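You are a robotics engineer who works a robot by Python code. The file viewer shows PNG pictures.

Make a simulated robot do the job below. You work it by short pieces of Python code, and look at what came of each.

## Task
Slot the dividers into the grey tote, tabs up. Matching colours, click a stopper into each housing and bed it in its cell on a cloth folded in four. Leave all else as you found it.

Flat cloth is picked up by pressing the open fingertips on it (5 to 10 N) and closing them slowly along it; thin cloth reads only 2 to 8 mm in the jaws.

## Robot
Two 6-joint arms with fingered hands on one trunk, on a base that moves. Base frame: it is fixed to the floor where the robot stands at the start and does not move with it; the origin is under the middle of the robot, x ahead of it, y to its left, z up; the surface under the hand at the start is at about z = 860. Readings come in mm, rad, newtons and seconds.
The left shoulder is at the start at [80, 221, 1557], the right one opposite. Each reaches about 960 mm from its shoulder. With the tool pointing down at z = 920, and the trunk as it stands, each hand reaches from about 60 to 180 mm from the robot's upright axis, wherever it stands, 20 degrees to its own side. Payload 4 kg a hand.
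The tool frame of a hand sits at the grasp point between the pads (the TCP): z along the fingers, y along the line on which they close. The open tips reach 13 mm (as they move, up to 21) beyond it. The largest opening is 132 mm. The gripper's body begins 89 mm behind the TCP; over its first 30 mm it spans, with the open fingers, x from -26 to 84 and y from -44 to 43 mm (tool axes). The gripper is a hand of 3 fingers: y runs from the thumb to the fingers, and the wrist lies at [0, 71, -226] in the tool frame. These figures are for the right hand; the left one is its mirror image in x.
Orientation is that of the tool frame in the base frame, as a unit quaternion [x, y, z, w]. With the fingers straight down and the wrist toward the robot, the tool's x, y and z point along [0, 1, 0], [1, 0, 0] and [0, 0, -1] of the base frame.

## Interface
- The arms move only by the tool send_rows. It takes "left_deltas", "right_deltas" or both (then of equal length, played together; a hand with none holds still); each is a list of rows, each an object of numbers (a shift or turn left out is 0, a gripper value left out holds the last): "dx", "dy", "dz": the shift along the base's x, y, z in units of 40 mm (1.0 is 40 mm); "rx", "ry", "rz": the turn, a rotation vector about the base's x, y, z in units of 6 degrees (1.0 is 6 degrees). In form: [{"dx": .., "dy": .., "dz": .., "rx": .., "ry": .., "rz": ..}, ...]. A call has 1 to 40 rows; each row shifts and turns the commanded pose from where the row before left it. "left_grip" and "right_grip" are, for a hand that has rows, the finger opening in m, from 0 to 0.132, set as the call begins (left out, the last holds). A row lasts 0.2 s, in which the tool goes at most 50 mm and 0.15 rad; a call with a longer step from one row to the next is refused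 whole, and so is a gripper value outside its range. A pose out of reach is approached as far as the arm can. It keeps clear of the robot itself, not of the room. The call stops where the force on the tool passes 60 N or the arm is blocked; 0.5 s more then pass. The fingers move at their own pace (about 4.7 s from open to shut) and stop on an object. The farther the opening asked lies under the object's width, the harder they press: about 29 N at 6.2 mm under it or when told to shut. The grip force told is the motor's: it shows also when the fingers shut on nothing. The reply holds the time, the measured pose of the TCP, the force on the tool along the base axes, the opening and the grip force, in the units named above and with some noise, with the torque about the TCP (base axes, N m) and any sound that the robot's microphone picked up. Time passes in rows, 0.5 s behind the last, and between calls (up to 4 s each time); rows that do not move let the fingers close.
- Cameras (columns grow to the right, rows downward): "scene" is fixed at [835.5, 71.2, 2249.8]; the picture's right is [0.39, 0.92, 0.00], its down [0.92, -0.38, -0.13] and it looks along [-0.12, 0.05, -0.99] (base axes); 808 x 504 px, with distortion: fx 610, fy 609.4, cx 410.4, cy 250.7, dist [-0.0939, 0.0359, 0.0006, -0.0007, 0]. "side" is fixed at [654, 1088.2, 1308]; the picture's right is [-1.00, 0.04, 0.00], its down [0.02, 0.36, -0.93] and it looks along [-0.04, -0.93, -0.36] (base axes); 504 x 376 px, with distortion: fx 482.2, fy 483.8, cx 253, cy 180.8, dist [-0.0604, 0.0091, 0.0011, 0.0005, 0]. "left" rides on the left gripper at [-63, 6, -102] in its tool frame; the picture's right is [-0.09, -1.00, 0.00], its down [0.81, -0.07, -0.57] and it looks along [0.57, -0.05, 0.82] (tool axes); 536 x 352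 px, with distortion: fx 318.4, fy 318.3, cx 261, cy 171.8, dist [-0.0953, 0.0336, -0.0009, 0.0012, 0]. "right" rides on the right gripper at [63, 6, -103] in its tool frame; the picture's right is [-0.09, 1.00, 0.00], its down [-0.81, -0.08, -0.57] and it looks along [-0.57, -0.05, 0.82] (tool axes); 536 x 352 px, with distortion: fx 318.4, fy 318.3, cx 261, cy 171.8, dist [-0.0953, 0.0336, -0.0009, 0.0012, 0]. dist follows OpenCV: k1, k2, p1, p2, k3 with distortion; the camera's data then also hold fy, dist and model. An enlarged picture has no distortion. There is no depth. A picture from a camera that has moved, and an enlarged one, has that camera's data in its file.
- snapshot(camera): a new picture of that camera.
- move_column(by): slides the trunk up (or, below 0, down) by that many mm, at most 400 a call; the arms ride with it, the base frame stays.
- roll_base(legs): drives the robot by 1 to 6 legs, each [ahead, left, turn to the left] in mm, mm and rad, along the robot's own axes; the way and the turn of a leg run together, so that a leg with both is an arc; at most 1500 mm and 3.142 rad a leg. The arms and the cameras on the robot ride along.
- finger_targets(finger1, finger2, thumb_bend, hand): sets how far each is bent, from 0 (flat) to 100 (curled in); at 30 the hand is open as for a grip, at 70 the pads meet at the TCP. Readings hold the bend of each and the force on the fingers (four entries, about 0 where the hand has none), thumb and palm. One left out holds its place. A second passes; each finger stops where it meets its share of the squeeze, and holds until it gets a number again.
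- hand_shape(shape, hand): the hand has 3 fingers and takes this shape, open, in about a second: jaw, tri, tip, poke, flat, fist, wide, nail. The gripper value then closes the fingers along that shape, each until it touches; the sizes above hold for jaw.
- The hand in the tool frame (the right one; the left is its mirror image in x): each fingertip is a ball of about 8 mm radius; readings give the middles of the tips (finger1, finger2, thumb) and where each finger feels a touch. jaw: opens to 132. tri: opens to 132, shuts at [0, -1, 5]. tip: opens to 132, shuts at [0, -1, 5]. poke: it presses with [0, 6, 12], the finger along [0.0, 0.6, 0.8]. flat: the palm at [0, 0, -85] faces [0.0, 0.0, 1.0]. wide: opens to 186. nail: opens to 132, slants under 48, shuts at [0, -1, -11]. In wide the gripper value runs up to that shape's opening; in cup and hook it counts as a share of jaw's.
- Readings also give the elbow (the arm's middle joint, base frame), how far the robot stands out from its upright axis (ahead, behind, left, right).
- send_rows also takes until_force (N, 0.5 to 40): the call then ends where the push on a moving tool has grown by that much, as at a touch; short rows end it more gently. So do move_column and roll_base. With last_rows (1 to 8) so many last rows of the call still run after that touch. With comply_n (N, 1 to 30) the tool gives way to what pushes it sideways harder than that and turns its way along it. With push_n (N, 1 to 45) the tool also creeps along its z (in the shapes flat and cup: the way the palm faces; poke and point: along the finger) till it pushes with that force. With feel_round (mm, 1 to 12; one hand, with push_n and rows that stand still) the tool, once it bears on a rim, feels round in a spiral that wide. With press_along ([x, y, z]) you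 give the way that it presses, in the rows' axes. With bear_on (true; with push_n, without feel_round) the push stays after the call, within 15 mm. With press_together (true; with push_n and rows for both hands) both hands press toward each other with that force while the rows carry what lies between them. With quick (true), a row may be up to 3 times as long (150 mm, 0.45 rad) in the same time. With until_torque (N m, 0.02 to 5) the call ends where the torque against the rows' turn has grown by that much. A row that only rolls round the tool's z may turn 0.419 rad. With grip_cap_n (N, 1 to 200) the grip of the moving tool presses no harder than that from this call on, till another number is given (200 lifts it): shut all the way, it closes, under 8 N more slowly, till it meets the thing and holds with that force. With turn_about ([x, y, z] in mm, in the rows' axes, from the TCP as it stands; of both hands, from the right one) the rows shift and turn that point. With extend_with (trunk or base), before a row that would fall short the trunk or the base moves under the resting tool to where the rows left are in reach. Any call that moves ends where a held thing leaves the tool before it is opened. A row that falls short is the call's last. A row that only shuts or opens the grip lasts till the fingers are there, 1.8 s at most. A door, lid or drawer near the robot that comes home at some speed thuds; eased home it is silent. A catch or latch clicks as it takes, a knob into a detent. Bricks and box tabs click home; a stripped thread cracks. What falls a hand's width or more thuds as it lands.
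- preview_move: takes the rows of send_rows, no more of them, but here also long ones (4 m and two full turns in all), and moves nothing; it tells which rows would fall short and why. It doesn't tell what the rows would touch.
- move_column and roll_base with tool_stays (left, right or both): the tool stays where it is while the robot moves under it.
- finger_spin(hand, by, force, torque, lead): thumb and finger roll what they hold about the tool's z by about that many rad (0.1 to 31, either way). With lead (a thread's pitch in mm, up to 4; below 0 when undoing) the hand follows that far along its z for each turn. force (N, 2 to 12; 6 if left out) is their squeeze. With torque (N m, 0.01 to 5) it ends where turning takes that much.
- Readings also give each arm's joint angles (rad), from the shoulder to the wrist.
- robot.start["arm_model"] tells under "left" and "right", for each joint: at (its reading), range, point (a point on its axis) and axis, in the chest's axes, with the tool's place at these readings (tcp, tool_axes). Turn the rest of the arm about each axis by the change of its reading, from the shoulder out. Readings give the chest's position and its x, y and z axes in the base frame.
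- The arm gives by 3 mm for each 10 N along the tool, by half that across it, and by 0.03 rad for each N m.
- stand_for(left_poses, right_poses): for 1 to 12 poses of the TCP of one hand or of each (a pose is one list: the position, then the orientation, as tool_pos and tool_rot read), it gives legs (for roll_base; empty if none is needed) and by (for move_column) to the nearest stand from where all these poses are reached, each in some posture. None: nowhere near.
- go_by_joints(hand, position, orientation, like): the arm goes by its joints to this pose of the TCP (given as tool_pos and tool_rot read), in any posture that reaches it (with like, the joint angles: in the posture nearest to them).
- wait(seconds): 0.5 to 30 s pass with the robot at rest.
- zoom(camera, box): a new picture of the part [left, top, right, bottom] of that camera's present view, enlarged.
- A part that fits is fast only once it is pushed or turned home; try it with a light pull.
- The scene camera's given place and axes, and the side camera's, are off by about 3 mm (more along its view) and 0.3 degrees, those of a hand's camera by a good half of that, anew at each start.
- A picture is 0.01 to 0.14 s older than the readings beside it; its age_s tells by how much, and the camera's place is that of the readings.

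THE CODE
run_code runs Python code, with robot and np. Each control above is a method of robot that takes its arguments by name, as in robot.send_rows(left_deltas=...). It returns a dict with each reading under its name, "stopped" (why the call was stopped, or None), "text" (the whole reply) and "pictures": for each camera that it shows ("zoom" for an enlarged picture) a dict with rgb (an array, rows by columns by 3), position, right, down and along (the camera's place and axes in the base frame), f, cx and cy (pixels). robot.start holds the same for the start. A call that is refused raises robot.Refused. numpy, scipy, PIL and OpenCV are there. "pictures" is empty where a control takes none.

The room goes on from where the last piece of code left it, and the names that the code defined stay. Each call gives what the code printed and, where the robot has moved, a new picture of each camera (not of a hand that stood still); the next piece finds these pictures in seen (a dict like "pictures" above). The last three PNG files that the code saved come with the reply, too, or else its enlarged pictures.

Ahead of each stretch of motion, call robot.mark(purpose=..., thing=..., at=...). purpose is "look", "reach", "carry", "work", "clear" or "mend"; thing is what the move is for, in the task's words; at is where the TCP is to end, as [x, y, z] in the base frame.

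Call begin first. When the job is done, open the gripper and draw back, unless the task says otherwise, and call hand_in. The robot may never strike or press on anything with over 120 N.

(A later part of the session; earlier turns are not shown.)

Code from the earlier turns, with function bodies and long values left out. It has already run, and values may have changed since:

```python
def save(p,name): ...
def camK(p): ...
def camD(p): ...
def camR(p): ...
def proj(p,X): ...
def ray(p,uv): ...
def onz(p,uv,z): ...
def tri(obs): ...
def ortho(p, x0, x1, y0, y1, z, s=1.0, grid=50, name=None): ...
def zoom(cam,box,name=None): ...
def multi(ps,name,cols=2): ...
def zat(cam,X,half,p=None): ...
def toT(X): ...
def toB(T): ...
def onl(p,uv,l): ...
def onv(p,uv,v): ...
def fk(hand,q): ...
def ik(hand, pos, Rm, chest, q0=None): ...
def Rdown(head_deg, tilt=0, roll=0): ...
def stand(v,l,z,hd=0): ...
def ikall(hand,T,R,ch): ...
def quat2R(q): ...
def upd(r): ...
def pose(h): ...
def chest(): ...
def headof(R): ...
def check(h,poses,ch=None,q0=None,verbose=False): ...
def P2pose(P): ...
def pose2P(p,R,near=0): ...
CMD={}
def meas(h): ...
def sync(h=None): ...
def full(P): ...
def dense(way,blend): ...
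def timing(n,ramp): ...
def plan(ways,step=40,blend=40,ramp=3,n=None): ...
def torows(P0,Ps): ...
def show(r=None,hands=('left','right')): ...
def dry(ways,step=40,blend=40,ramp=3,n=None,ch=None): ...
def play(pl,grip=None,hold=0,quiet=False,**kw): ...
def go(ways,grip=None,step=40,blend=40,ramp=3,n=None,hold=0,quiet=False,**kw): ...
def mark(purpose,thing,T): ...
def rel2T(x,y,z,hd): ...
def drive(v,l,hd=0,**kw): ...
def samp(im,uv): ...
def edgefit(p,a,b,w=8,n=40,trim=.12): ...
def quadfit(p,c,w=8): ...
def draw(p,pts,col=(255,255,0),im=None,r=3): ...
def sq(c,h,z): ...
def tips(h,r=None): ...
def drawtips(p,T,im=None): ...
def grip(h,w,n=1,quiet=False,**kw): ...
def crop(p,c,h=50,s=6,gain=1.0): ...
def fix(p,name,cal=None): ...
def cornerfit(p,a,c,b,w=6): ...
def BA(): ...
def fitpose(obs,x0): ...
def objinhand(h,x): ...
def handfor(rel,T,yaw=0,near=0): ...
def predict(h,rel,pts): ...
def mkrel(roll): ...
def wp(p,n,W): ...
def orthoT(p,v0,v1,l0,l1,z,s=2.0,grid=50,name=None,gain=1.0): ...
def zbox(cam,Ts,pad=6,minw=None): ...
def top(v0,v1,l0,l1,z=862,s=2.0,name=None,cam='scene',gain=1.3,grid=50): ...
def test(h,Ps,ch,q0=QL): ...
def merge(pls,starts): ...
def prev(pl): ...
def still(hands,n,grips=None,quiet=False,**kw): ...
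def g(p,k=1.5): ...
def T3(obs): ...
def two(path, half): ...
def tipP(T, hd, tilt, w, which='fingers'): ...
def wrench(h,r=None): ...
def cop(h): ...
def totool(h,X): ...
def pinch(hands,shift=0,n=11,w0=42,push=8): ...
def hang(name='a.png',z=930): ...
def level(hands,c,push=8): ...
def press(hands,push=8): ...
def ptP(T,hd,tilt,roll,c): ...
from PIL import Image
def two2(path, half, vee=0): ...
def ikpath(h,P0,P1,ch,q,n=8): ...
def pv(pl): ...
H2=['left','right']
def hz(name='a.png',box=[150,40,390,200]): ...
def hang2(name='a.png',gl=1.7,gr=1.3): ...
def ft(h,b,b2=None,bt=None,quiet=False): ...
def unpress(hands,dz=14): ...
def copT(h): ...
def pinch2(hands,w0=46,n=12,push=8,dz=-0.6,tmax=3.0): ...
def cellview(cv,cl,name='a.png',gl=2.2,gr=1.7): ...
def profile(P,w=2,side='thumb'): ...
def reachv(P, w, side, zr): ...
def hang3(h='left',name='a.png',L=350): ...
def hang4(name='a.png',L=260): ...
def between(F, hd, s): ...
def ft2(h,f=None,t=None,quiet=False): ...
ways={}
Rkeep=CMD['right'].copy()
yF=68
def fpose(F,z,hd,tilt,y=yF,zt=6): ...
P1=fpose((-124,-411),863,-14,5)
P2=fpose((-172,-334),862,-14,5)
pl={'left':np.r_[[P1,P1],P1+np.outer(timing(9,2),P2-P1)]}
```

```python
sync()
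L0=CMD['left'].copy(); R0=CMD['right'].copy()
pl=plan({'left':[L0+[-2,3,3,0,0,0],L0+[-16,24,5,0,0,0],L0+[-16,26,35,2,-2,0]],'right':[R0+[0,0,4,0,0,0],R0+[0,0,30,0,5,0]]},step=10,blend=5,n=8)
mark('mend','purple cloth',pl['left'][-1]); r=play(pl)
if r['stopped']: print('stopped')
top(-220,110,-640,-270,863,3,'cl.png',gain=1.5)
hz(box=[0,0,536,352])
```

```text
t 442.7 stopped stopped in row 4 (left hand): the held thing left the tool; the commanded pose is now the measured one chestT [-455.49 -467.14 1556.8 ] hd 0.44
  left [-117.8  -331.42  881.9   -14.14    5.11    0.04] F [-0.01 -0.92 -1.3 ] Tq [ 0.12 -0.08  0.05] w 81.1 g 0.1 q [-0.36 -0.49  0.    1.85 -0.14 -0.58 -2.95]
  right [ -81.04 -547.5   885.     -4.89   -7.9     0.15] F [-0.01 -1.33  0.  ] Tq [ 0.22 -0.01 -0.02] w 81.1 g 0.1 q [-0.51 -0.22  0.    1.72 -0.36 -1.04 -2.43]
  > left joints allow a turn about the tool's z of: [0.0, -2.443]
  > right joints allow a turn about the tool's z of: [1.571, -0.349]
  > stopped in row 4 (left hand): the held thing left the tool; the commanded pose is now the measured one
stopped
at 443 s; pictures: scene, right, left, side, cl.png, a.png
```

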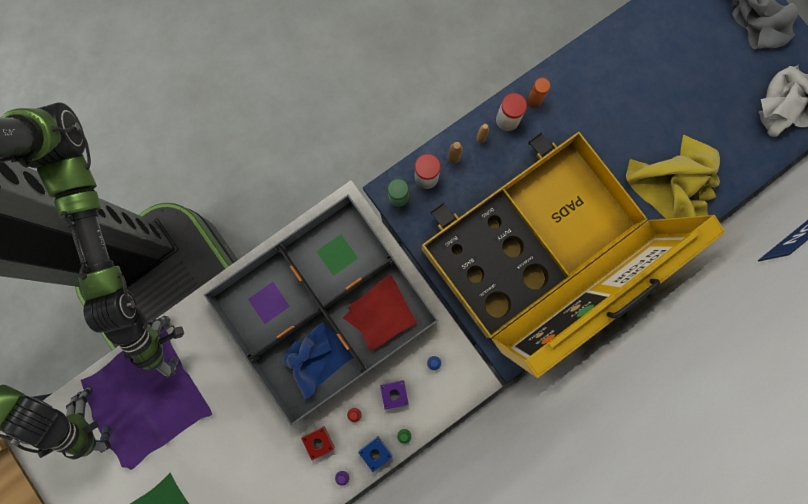

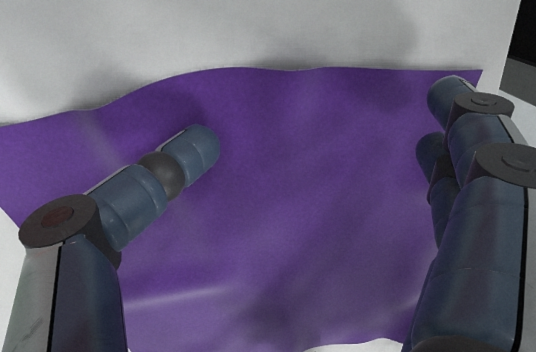

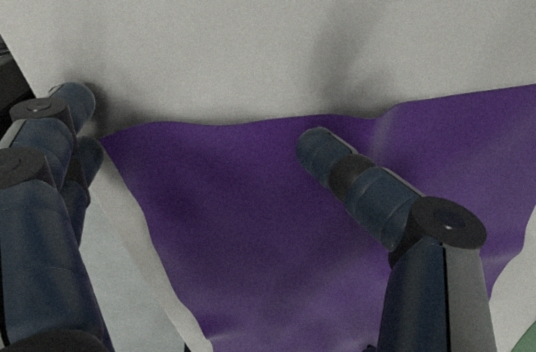

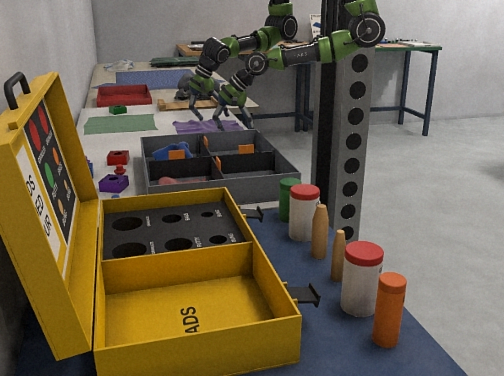

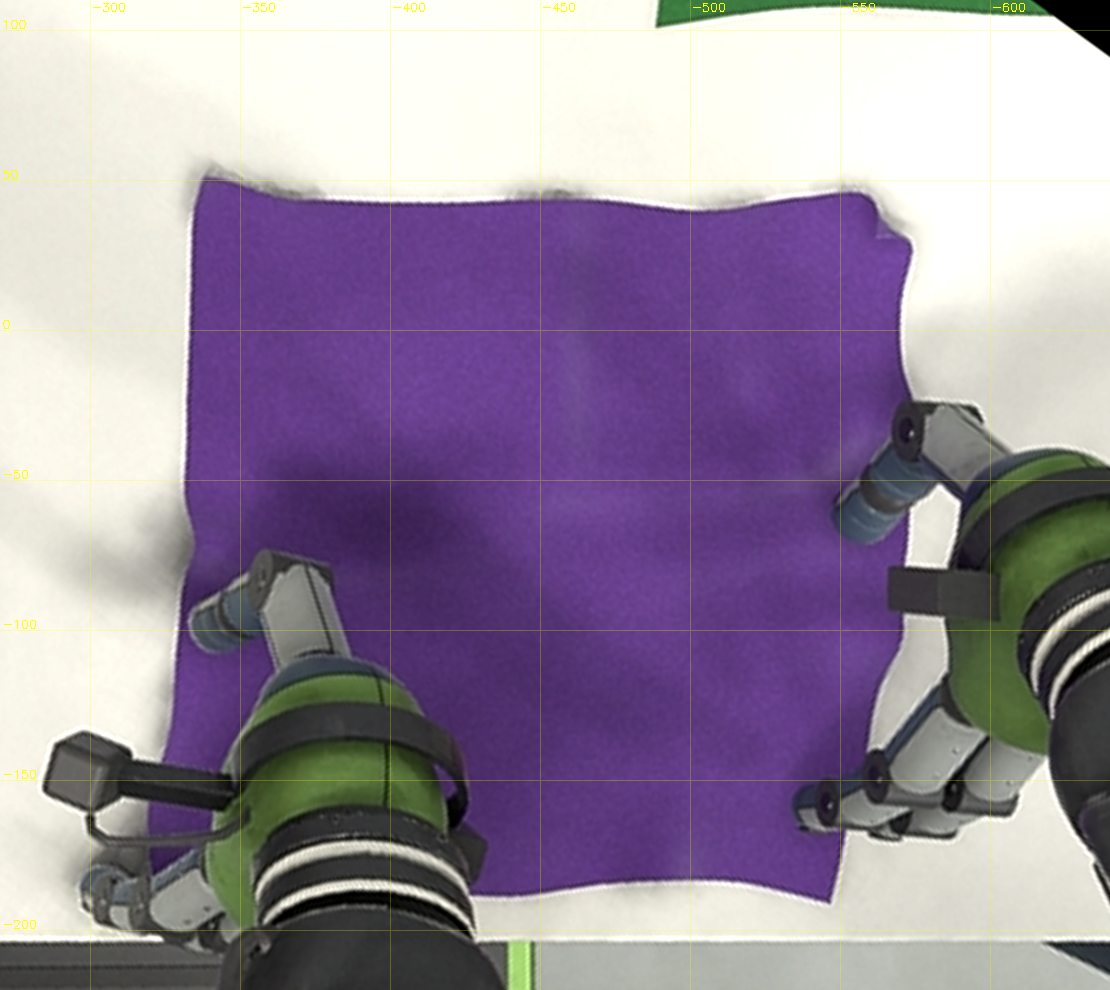

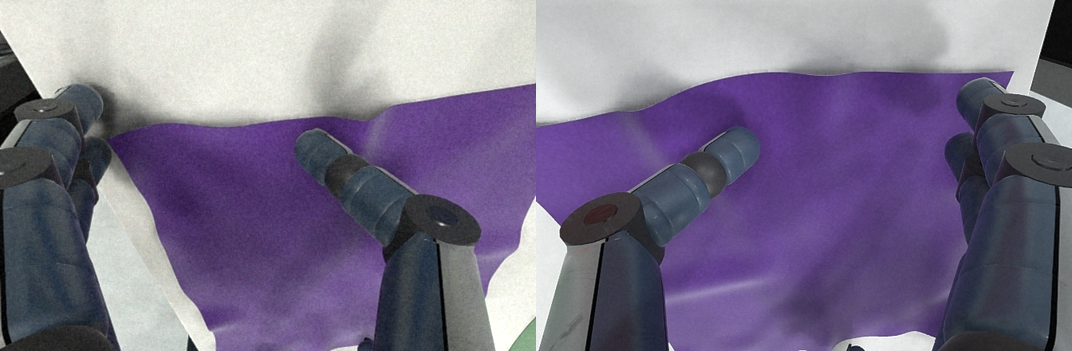

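```python
sync()
PL=np.array([-70,-357,879,0,-0.4,0]); PR=np.array([-72,-549,879,0,-0.4,0])
pl=plan({'left':[CMD['left']+[0,0,22,0,0,0],PL+[0,0,22,0,0,0],PL],'right':[PR+[0,0,24,0,0,0],PR]},step=14,blend=12,n=12)
if prev(pl):
    mark('reach','purple cloth',PL); r=play(pl,grip={'left':34,'right':34},hold=1)
    if not r['stopped'] and abs(r['left_width']-34)<3 and abs(r['right_width']-34)<3:
        c=press(H2)
        mark('work','purple cloth',PL); pinch(H2,n=10,w0=34)
hz(box=[120,0,420,200])
top(-220,110,-640,-270,863,2.5,'cl.png',gain=1.5)
```

```text
left rows 12 ik err 0.0 margin 0.02 [-0.44 -0.28  0.    1.72 -0.36 -0.83 -2.55]
right rows 12 ik err 0.0 margin 0.54 [-0.53 -0.26  0.    1.71 -0.43 -0.88 -2.43]
every row is in reach
t 446.1 stopped None chestT [-454.45 -467.49 1556.8 ] hd 0.44
  left [ -69.46 -357.39  878.6    -0.01   -0.28   -0.36] F [ 0.15 -0.24  0.3 ] Tq [0.01 0.01 0.03] w 34.7 g 0.1 q [-0.45 -0.29  0.    1.73 -0.38 -0.84 -2.53]
  right [ -71.29 -549.69  879.     -0.18   -0.52    0.27] F [ 0.76 -0.28  0.8 ] Tq [ 0.05  0.12 -0.01] w 33.5 g 0.2 q [-0.53 -0.27  0.    1.72 -0.44 -0.88 -2.42]
  > left joints allow a turn about the tool's z of: [0.175, -1.92]
  > right joints allow a turn about the tool's z of: [1.92, -0.349]
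{'left': (np.float64(-31.8), np.float64(-8.3), array([ -68.79, -357.14,  875.1 ,   -0.01,   -0.12,   -0.34])), 'right': (np.float64(-16.6), np.float64(-7.5), array([ -71.88, -548.73,  874.8 ,   -0.02,   -0.43,    0.19]))}
{'left': (np.float64(2.7), np.float64(-7.1), np.float64(0.34)), 'right': (np.float64(9.3), np.float64(-8.4), np.float64(0.18))}
t 453.5 stopped None chestT [-456.07 -467.41 1556.9 ] hd 0.44
  left [ -68.6  -358.11  874.2    -0.01    0.79    0.25] F [ 0.37 -2.35  6.5 ] Tq [-0.04 -0.16 -0.01] w 0.0 g 25.0 q [-0.45 -0.29  0.    1.72 -0.39 -0.8  -2.52]
  right [ -70.76 -547.87  875.1     0.07    0.59   -0.18] F [-0.33  2.54 10.3 ] Tq [-0.   -0.06  0.01] w 0.0 g 25.0 q [-0.53 -0.27  0.    1.7  -0.46 -0.85 -2.4 ]
  > left joints allow a turn about the tool's z of: [0.175, -2.094]
  > right joints allow a turn about the tool's z of: [1.92, -0.349]
left [[-12.5, 6.6, 4.0], [11.5, 1.0, 4.6], [0.2, -10.5, 4.0]]
right [[11.7, 5.4, 5.1], [-12.3, 5.6, 5.8], [0.0, -5.6, 2.8]]
at 453 s; pictures: scene, right, left, side, a.png, cl.png
```

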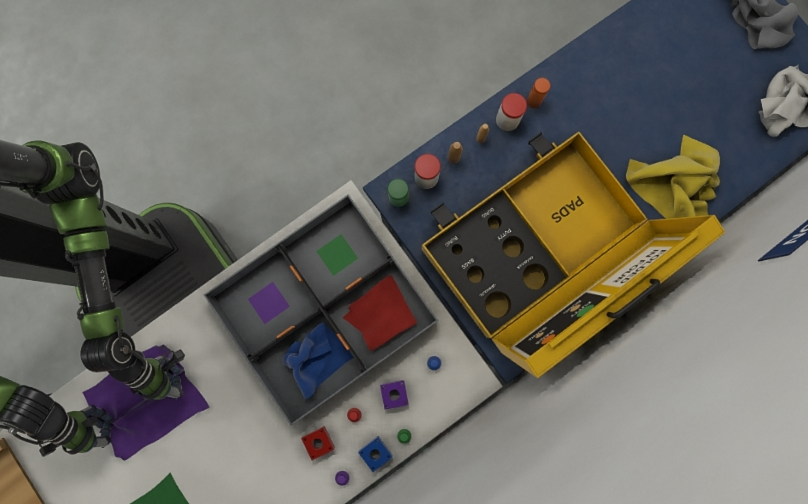

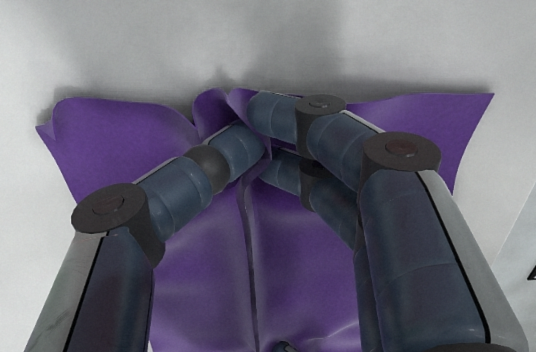

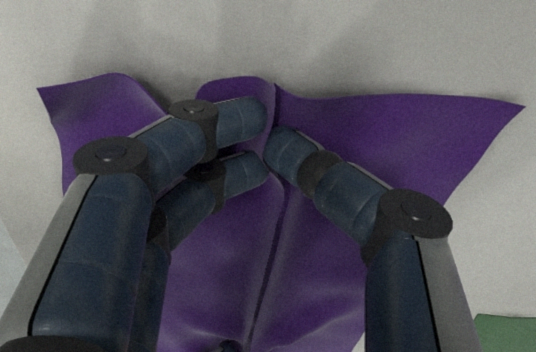

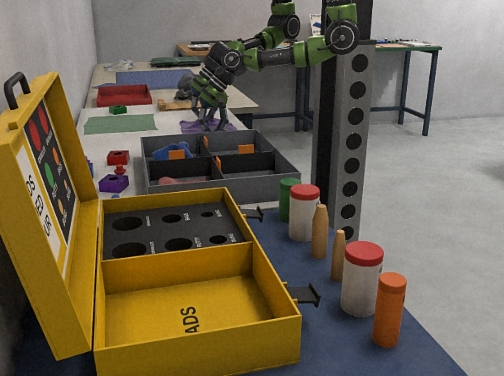

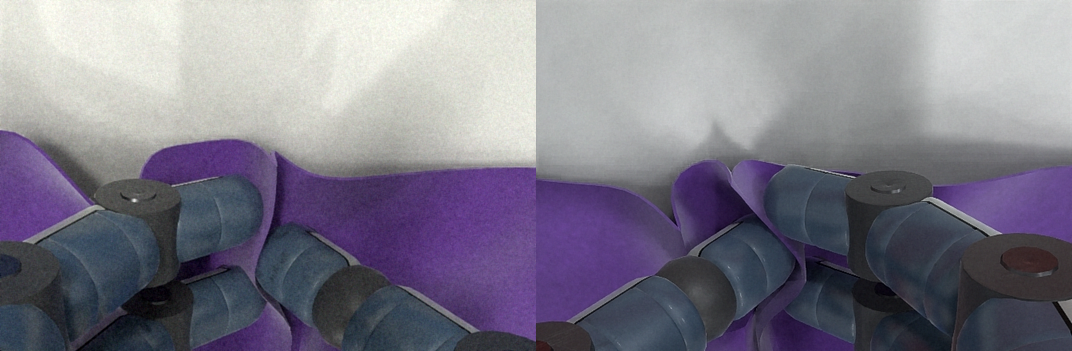

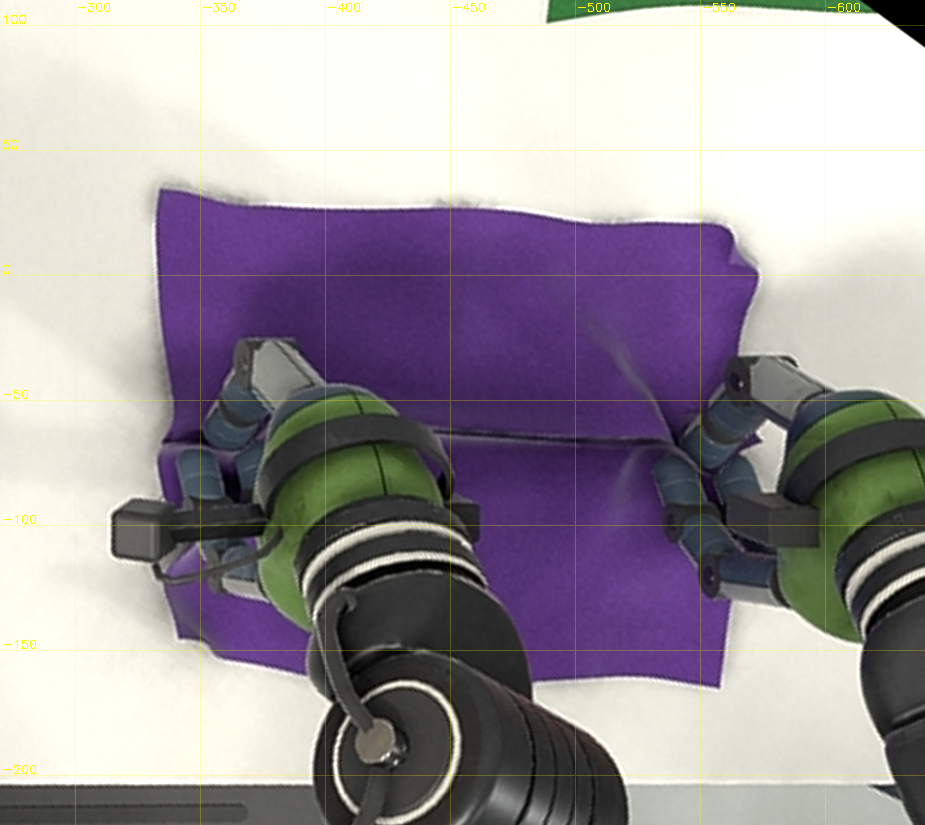

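```python
sync(); l0=-460
pl=plan(two([[-65,-453,910,0,2],[-20,-455,975,0,5],[55,l0,1012,0,8]],94.5),step=26,blend=45)
if prev(pl):
    mark('carry','purple cloth',[-85,-365,889]); play(pl,hold=2)
V=hang4(L=150)
```

```text
left rows 11 ik err 0.0 margin 0.25 [-0.35 -0.06  0.    1.87 -0.29 -1.02 -2.75]
right rows 11 ik err 0.0 margin 0.30 [-0.38 -0.06  0.    1.87 -0.33 -1.04 -2.7 ]
every row is in reach
t 456.1 stopped None chestT [-453.21 -467.47 1556.8 ] hd 0.44
  left [  54.38 -365.49 1007.9     0.18    7.36   -0.11] F [-0.98 -2.85  0.5 ] Tq [-0.14 -0.11 -0.04] w 0.0 g 24.9 q [-0.36 -0.07  0.    1.88 -0.3  -1.03 -2.74]
  right [  54.39 -555.25 1008.6     0.11    7.32    0.2 ] F [-0.43  2.98 -0.3 ] Tq [ 0.05 -0.13  0.  ] w 0.0 g 25.2 q [-0.38 -0.07  0.    1.88 -0.33 -1.04 -2.71]
  > left joints allow a turn about the tool's z of: [0.175, -1.571]
  > right joints allow a turn about the tool's z of: [1.571, -0.175]
at 457 s; pictures: scene, right, left, side, a.png
```

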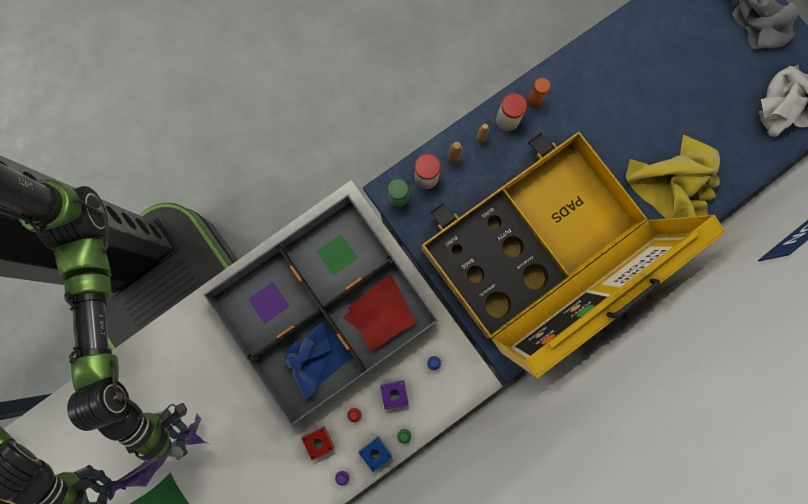

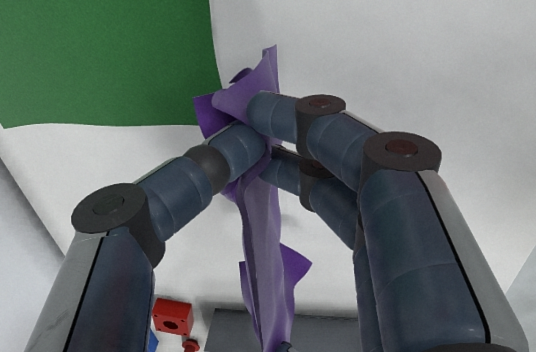

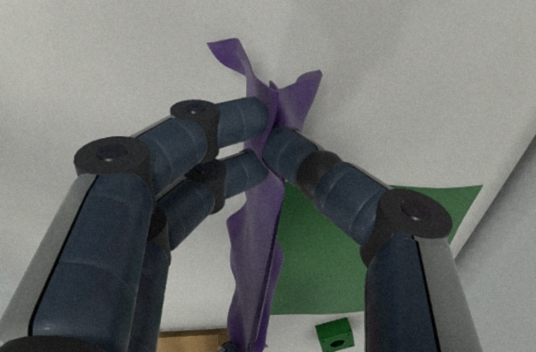

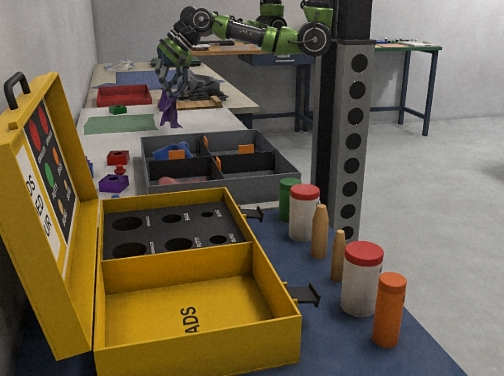

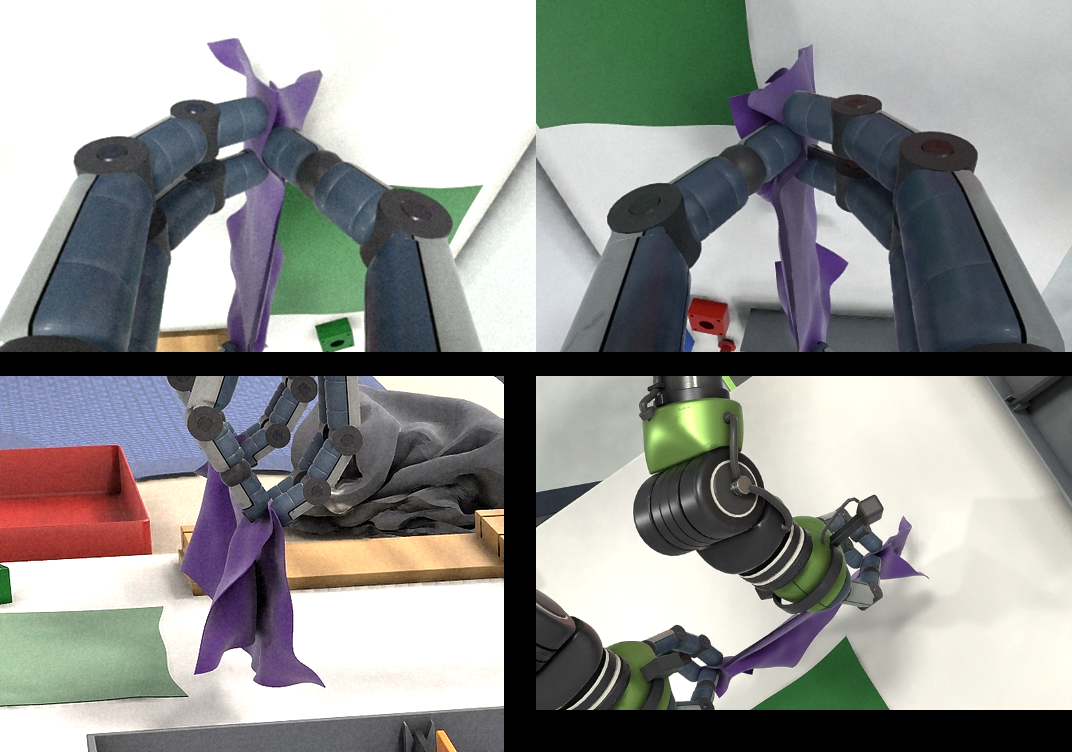

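```python
sync(); l0=-464
pl=plan(two([[-40,l0,1010,0,3],[-122,l0,1003,-2,-3],[-108,l0,978,-4,-8],[-68,l0,942,-6,-14],[-25,l0,906,-6,-20],[0,l0,891,-6,-24],[16,l0,889,-6,-25]],94),step=22,blend=20)
if prev(pl):
    mark('carry','purple cloth',pl['left'][-1]); r=play(pl,hold=1)
    top(-200,110,-640,-290,865,2.5,'cl0.png',gain=1.5)
```

```text
left rows 20 ik err 0.0 margin 0.05 [-0.29  0.22  0.    1.24 -0.05 -1.2  -2.95]
right rows 20 ik err 0.0 margin 0.29 [-0.29  0.15  0.    1.32 -0.11 -1.24 -2.71]
every row is in reach
t 461.6 stopped None chestT [-452.53 -467.63 1556.8 ] hd 0.44
  left [  25.71 -370.76  889.2    -6.2   -24.63    0.04] F [-0.62 -2.63 -0.4 ] Tq [-0.04 -0.06  0.02] w 0.0 g 25.2 q [-0.29  0.2   0.    1.27 -0.05 -1.2  -2.95]
  right [   5.54 -557.61  889.     -5.94  -24.8    -0.03] F [ 0.57  1.1  -0.8 ] Tq [ 0.25  0.04 -0.09] w 0.0 g 25.3 q [-0.29  0.14  0.    1.35 -0.11 -1.24 -2.71]
  > left joints allow a turn about the tool's z of: [0.0, -1.745]
  > right joints allow a turn about the tool's z of: [2.094, -0.175]
at 462 s; pictures: scene, right, left, side, cl0.png
```

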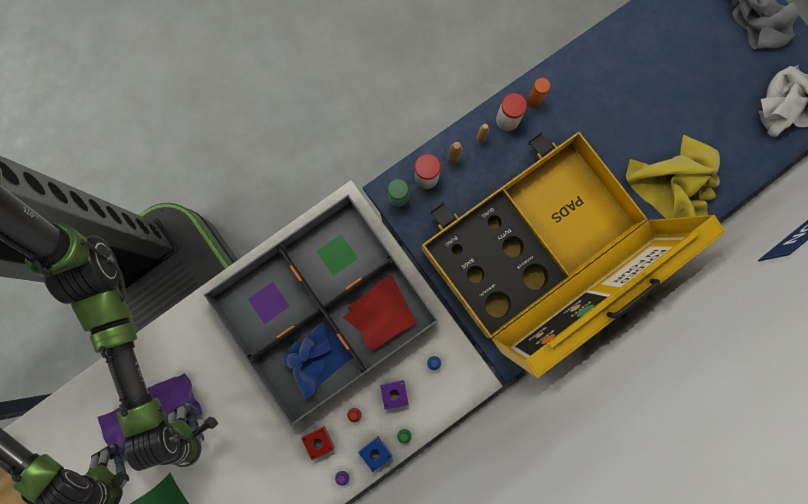

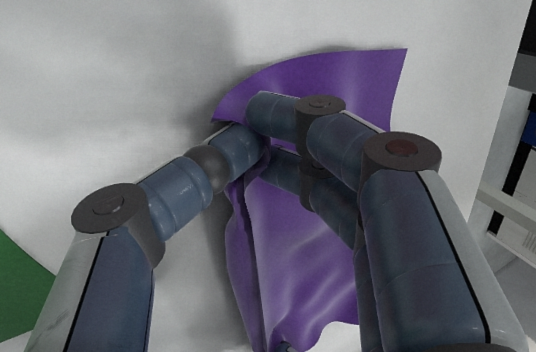

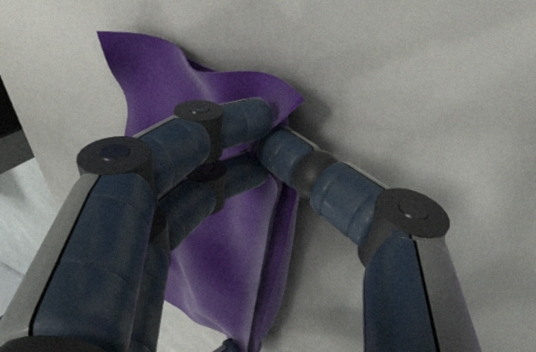

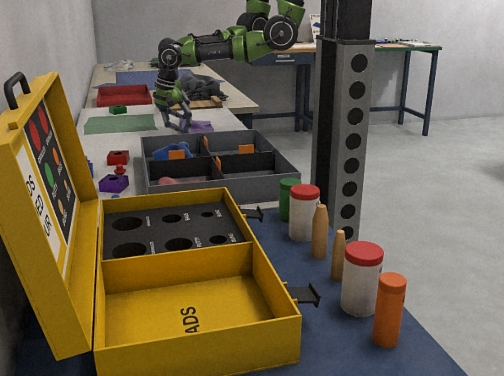

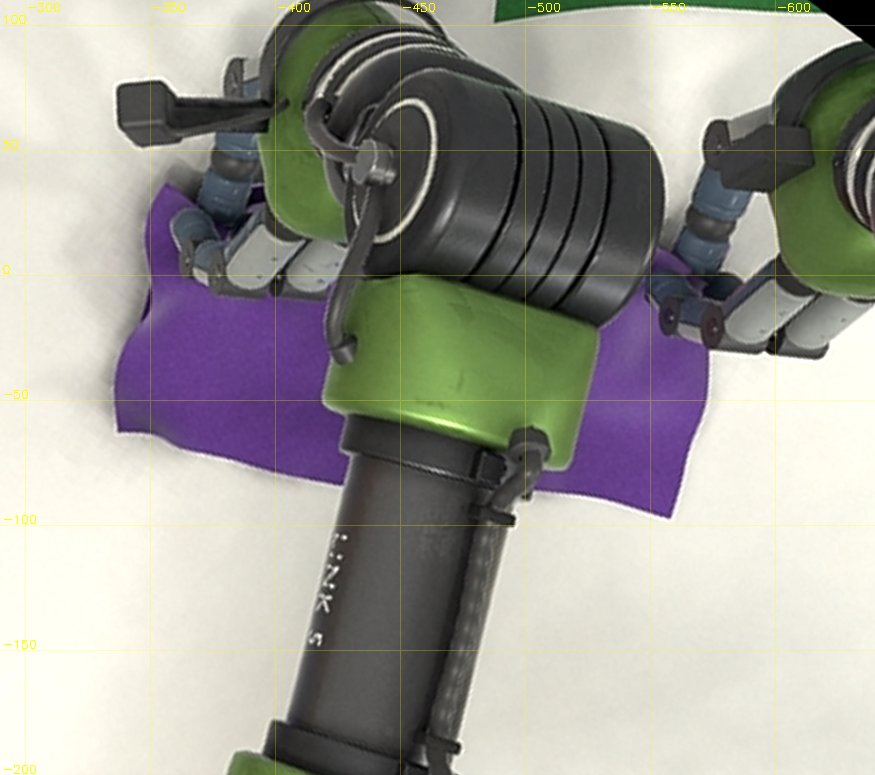

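```python
mark('clear','purple cloth',[30,-370,930])
still(H2,3,grips=22,quiet=True)
pl=plan(two([[36,l0,893,-6,-22],[42,l0,915,-4,-12],[30,l0,940,0,0]],96),step=16,blend=15)
if prev(pl): play(pl,hold=1)
top(-150,110,-640,-290,865,3,'cl.png',gain=1.5)
hz(box=[0,0,536,352])
```

```text
left rows 13 ik err 0.0 margin 0.05 [-0.35 -0.06  0.    1.7  -0.26 -0.98 -2.73]
right rows 13 ik err 0.0 margin 0.29 [-0.36 -0.06  0.    1.7  -0.28 -0.99 -2.7 ]
every row is in reach
t 466.7 stopped None chestT [-453.43 -467.52 1556.8 ] hd 0.44
  left [  28.91 -367.2   940.7    -0.34    0.09   -0.07] F [-0.42 -1.34 -0.7 ] Tq [ 0.21 -0.1   0.03] w 21.8 g 0.0 q [-0.36 -0.07  0.    1.71 -0.26 -0.99 -2.73]
  right [  29.82 -560.97  939.3    -0.27    0.09   -0.07] F [-0.19 -0.37  0.2 ] Tq [ 0.06 -0.05 -0.01] w 22.2 g 0.0 q [-0.36 -0.07  0.    1.71 -0.28 -0.99 -2.69]
  > left joints allow a turn about the tool's z of: [0.175, -1.745]
  > right joints allow a turn about the tool's z of: [1.745, -0.175]
at 467 s; pictures: scene, right, left, side, cl.png, a.png
```

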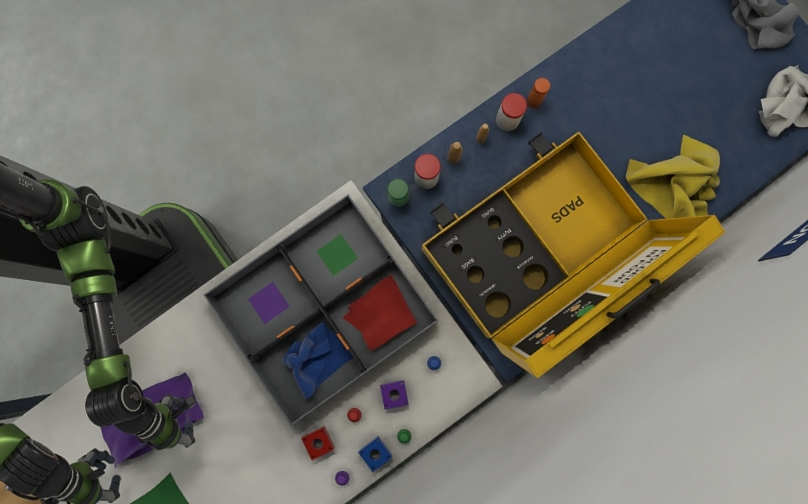

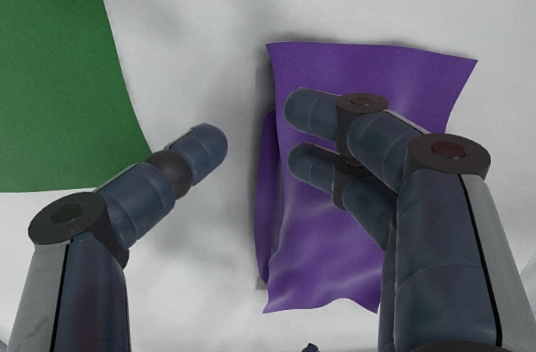

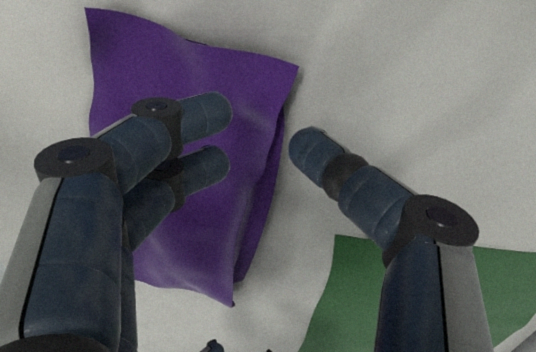

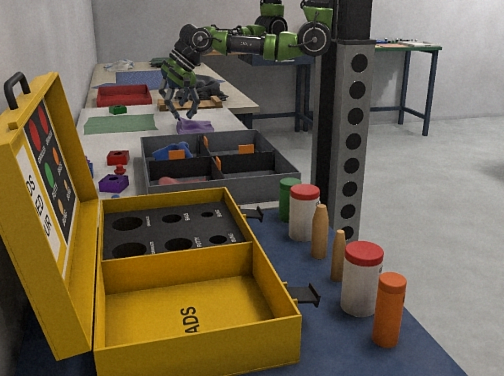

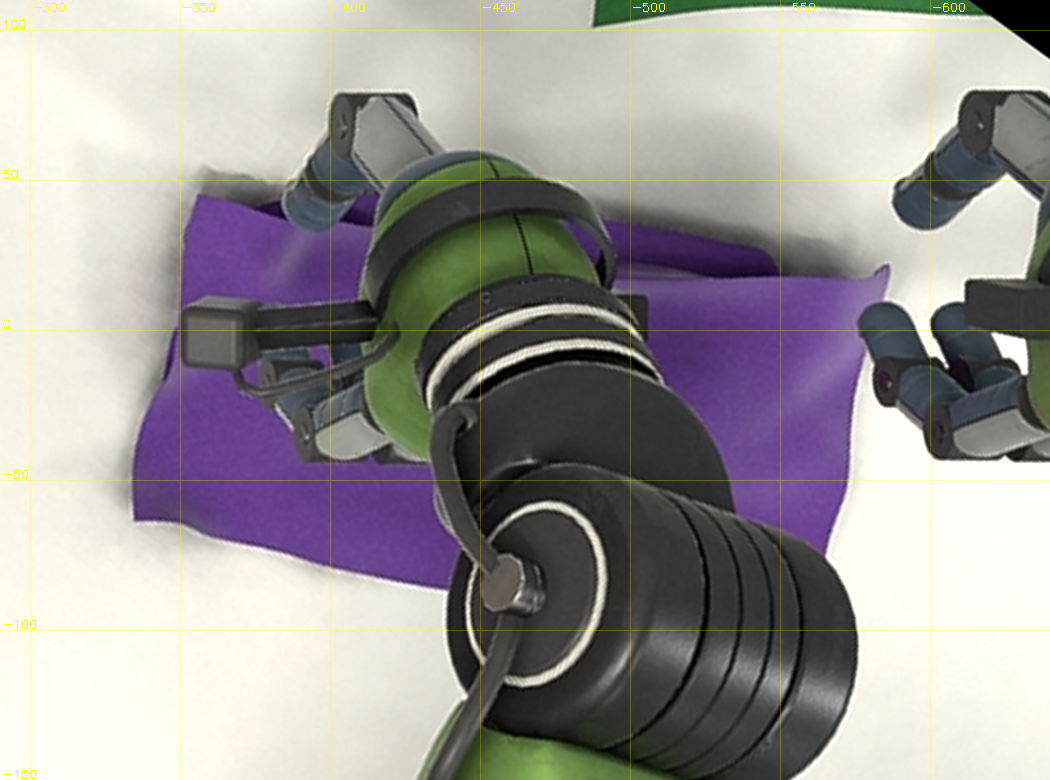

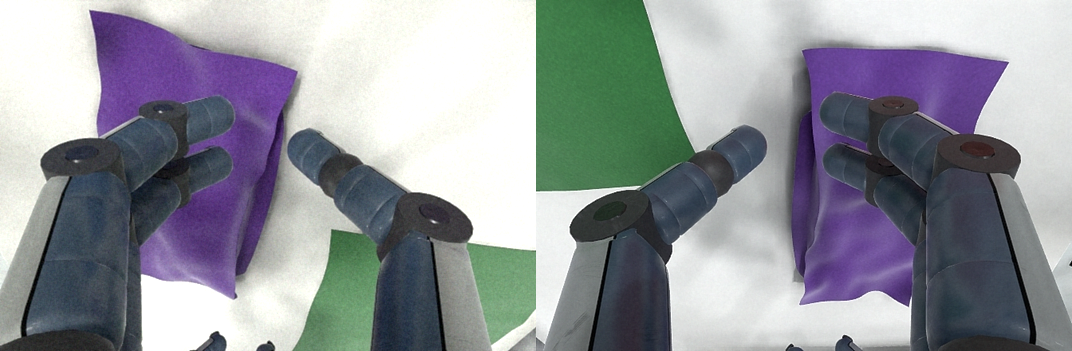

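```python
SD=zbox('side',[[v_,-360,z_] for v_ in (-100,70) for z_ in (860,920)]); Image.fromarray(g(SD,1.5)).resize((1008,752),Image.LANCZOS).save('s.png')
a=zoom('left',[70,0,330,170]); b=zoom('right',[240,20,500,190]); c_=zoom('left',[110,210,320,345]); d=zoom('right',[220,200,430,335])
multi([g(a,2),g(b,1.6),g(c_,2),g(d,1.6)],'a.png')
pR=fix(robot.snapshot(camera='right')['pictures']['right'],'right'); pL=fix(robot.snapshot(camera='left')['pictures']['left'],'left')
print('fold L',T3([(pL,(298,66)),(pR,(263,312))]),'fold R',T3([(pL,(234,305)),(pR,(265,43))]),'corner L',T3([(pL,(85,8)),(pR,(376,313))]))
```

```text
fold L (array([  46.71, -350.79,  881.18]), array([1.5, 0.8])) fold R (array([  23.01, -582.95,  871.93]), array([0. , 0.1])) corner L (array([ -60.05, -331.51,  878.17]), array([1.9, 0.9]))
at 467 s; pictures: s.png, a.png
```

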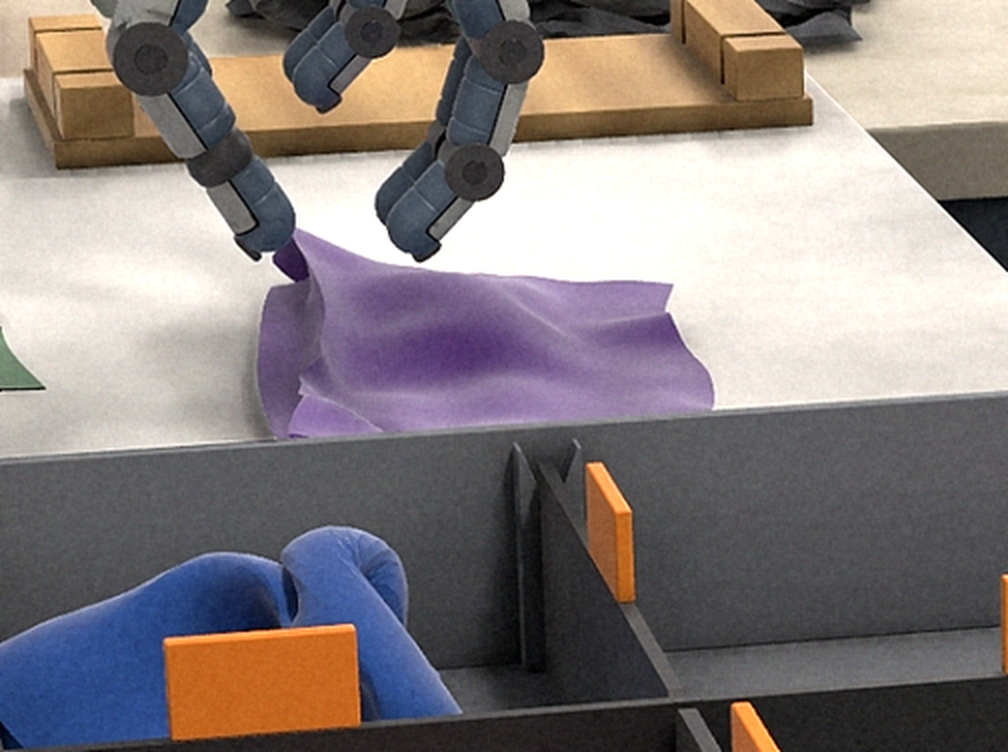

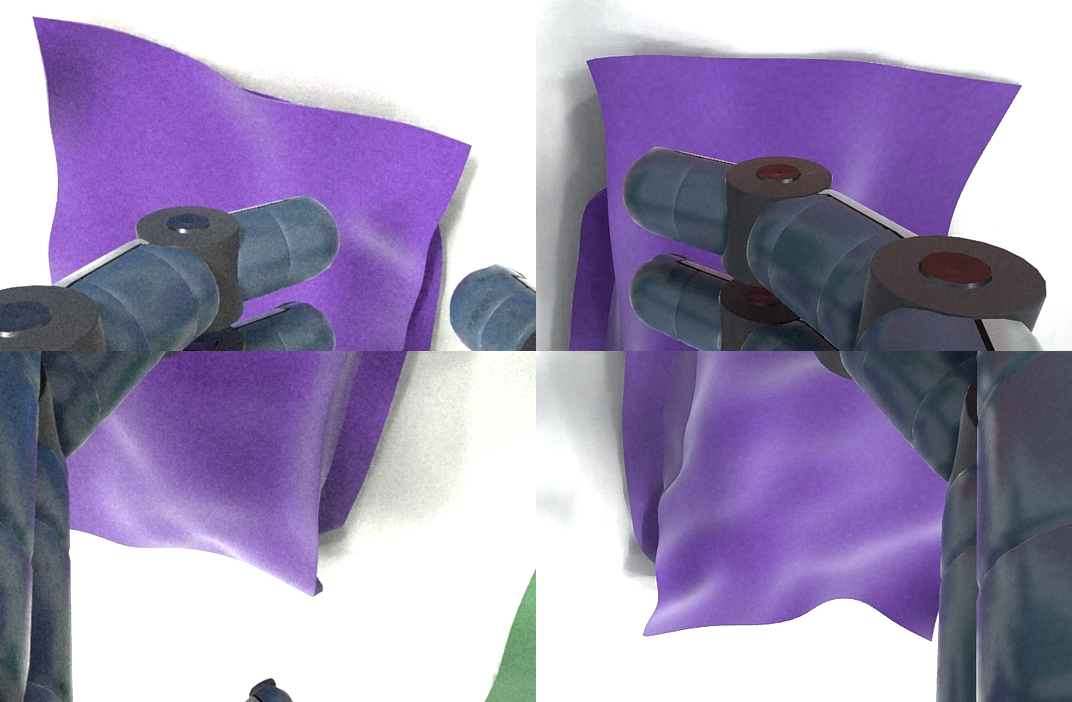

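```python
for u_,ll in [((297,232),-572),((277,255),-583),((322,300),-520),((320,345),-450),((300,375),-380),((303,397),-351),((268,290),-548),((257,365),-430)]:
    print(u_,ll,np.round(onl(SD,[(u_[0]/2,u_[1]/2)],ll)[0],0))
SC=zbox('scene',[[a_,b_,870] for a_ in (-100,70) for b_ in (-600,-330)])
def s_px(v,l,z=865): return proj(SC,toB([v,l,z]))[0]
print(T3([(SC,s_px(22,-586)),(SD,(297/2,232/2))]),T3([(SC,s_px(22,-586)),(pR,(265,43))]),T3([(SD,(297/2,232/2)),(pR,(265,43))]))
for z in (875,885,895): print(z,toT(onz(pR,[(265,43),(274,80),(277,120)],z)).round(0).tolist(),toT(onz(pL,[(298,66),(287,100),(277,130)],z)).round(0).tolist())
```

```text
(297, 232) -572 [  15. -572.  882.]
(277, 255) -583 [  20. -583.  873.]
(322, 300) -520 [  15. -520.  874.]
(320, 345) -450 [  25. -450.  879.]
(300, 375) -380 [  39. -380.  889.]
(303, 397) -351 [  42. -351.  891.]
(268, 290) -548 [  28. -548.  871.]
(257, 365) -430 [  45. -430.  879.]
(array([  19.11, -577.36,  880.93]), array([6.8, 7.4])) (array([  22.8 , -582.77,  871.26]), array([0.3, 0.3])) (array([  18.38, -584.15,  879.41]), array([7.4, 9.2]))
875 [[23.0, -584.0, 875.0], [20.0, -564.0, 875.0], [20.0, -540.0, 875.0]] [[48.0, -353.0, 875.0], [45.0, -372.0, 875.0], [42.0, -392.0, 875.0]]
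885 [[23.0, -586.0, 885.0], [20.0, -567.0, 885.0], [20.0, -545.0, 885.0]] [[47.0, -350.0, 885.0], [44.0, -368.0, 885.0], [41.0, -386.0, 885.0]]
895 [[23.0, -588.0, 895.0], [20.0, -571.0, 895.0], [20.0, -550.0, 895.0]] [[46.0, -347.0, 895.0], [43.0, -364.0, 895.0], [40.0, -381.0, 895.0]]
at 467 s; pictures: 839_zoom.png
```

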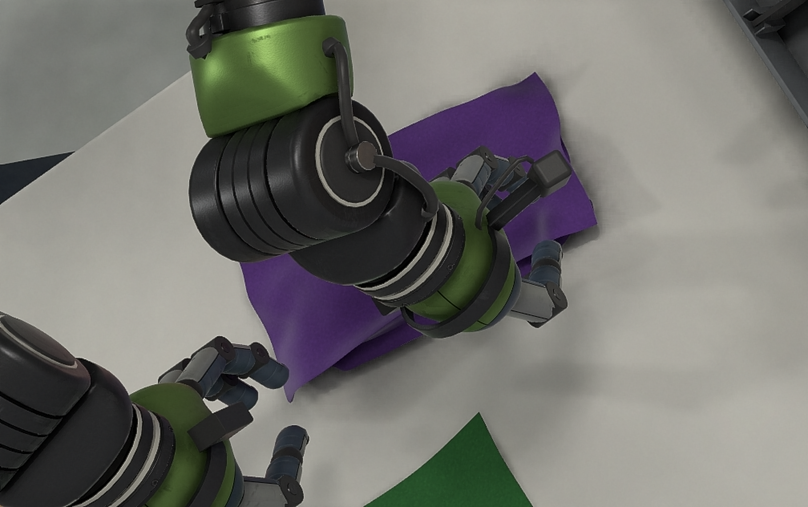

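```python
sync()
PL=np.array([36,-367,877,-5,-0.5,0]); PR=np.array([13,-564,877,-6,-0.5,0])
pl=plan({'left':[PL+[0,0,25,0,0,0],PL],'right':[PR+[0,0,25,0,0,0],PR]},step=16,blend=15)
if prev(pl):
    mark('mend','purple cloth',PL); r=play(pl,grip={'left':27,'right':27},hold=1,quiet=True)
    a=zoom('left',[120,0,420,200]); b=zoom('right',[120,0,420,200])
    r=still(H2,8,grips=0,grip_cap_n=25)
    multi([g(a,1.8),g(b,1.4),g(zoom('left',[120,0,420,200]),1.8),g(zoom('right',[120,0,420,200]),1.4)],'a.png')
```

```text
left rows 8 ik err 0.0 margin 0.17 [-0.33 -0.02  0.    1.47 -0.2  -0.79 -2.82]
right rows 8 ik err 0.0 margin 0.32 [-0.38 -0.07  0.    1.52 -0.41 -0.87 -2.47]
every row is in reach
t 472.6 stopped None chestT [-453.84 -467.53 1556.8 ] hd 0.44
  left [  36.13 -367.05  877.3    -4.49   -0.24   -0.1 ] F [-0.09 -0.8   0.5 ] Tq [ 0.07 -0.09  0.05] w 0.0 g 24.9 q [-0.33 -0.03  0.    1.49 -0.23 -0.79 -2.79]
  right [  12.27 -563.51  878.3    -5.71   -0.33    0.14] F [-0.15  0.24  2.7 ] Tq [0.03 0.   0.  ] w 0.0 g 24.8 q [-0.39 -0.08  0.    1.54 -0.41 -0.87 -2.48]
  > left joints allow a turn about the tool's z of: [0.0, -2.793]
  > right joints allow a turn about the tool's z of: [2.094, -0.349]
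   left tips [[-11.6, 3.8, 5.7], [12.8, 5.9, 5.5], [-0.6, -6.6, 3.7]] ff [0.0, 0.1, 0.0, 0.0, 0.0, 0.1]
   right tips [[12.2, 6.7, 6.2], [-11.6, 6.3, 6.6], [0.5, -8.8, 7.0]] ff [0.1, 0.1, 0.1, 0.0, 0.1, 0.0]
at 473 s; pictures: scene, right, left, side, a.png
```

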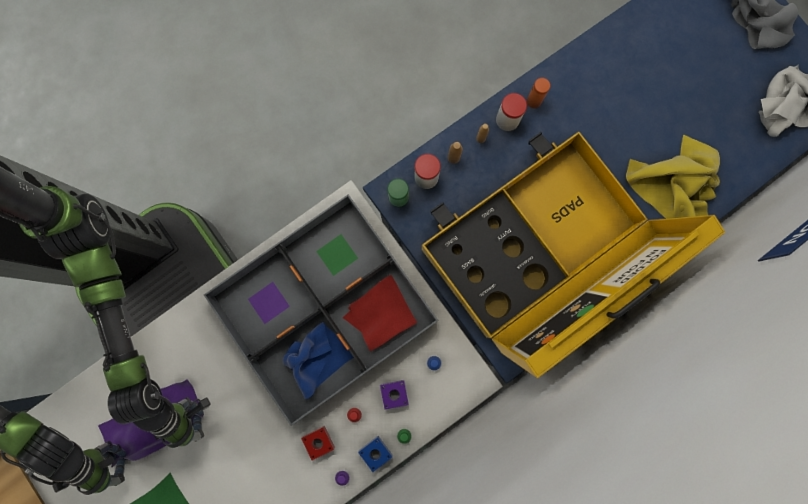

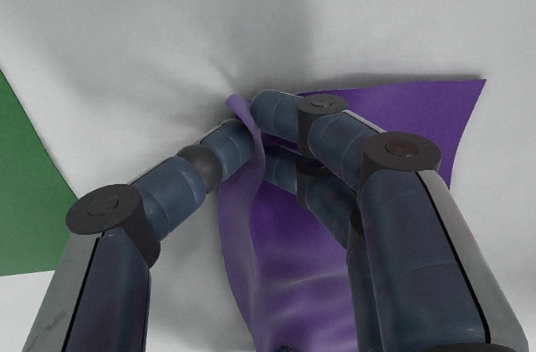

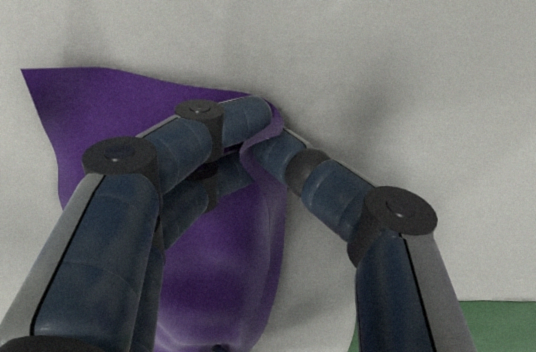

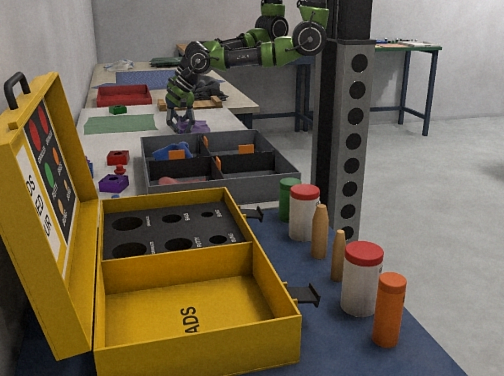

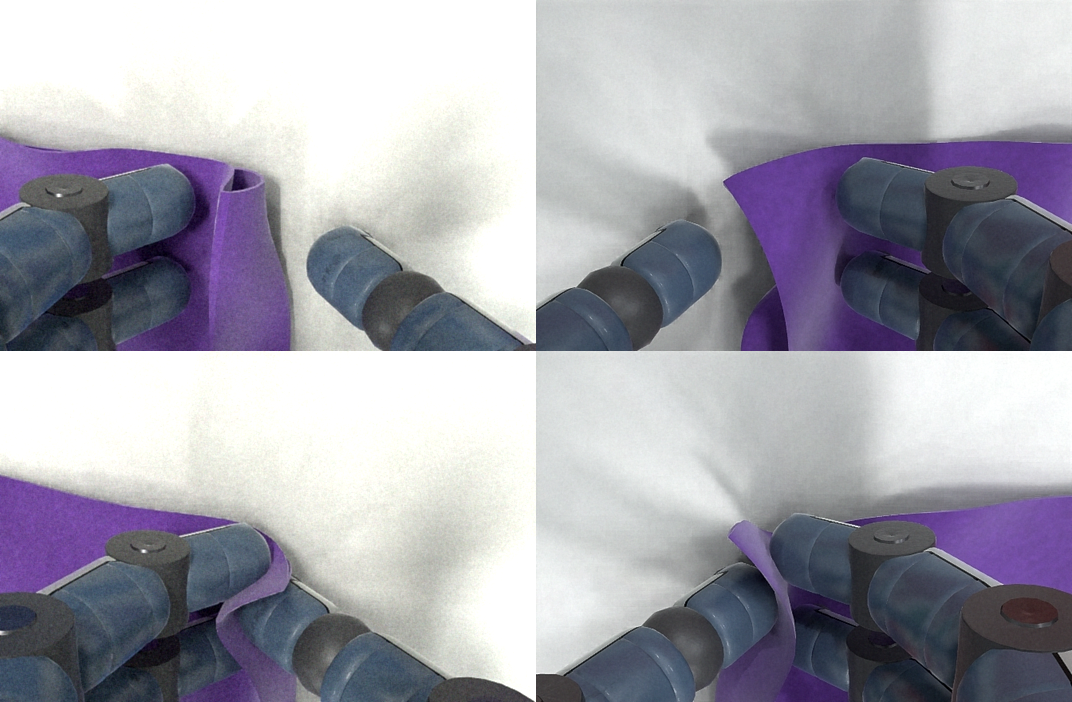

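```python
sync(); l0=-465
plA=plan(two([[15,l0,915,-6,-3],[-50,l0,990,-5,-8],[-150,l0,1015,-4,-12],[-245,l0,1005,-4,-15]],98.5),step=30,blend=45)
print(prev(plA))
plB=plan(two([[15,l0,915,-6,-3],[-50,l0,990,-5,-8],[-150,l0,1015,-4,-12],[-250,l0,1000,-4,-15],[-250,l0,905,-4,-18],[-200,l0,892,-5,-22],[0,l0,888,-6,-25]],98.5),step=40,blend=30)
print(prev(plB))
```

```text
left rows 15 ik err 0.0 margin 0.13 [-0.74 -0.56  0.    2.3  -0.26 -1.4  -2.48]
right rows 15 ik err 0.0 margin 0.25 [-0.83 -0.58  0.    2.31 -0.34 -1.46 -2.25]
every row is in reach
True
left rows 21 ik err 0.0 margin 0.05 [-0.29  0.17  0.    1.29 -0.05 -1.21 -2.95]
right rows 21 ik err 0.0 margin 0.27 [-0.29  0.11  0.    1.38 -0.11 -1.25 -2.72]
every row is in reach
True
at 473 s; pictures: scene, side
```

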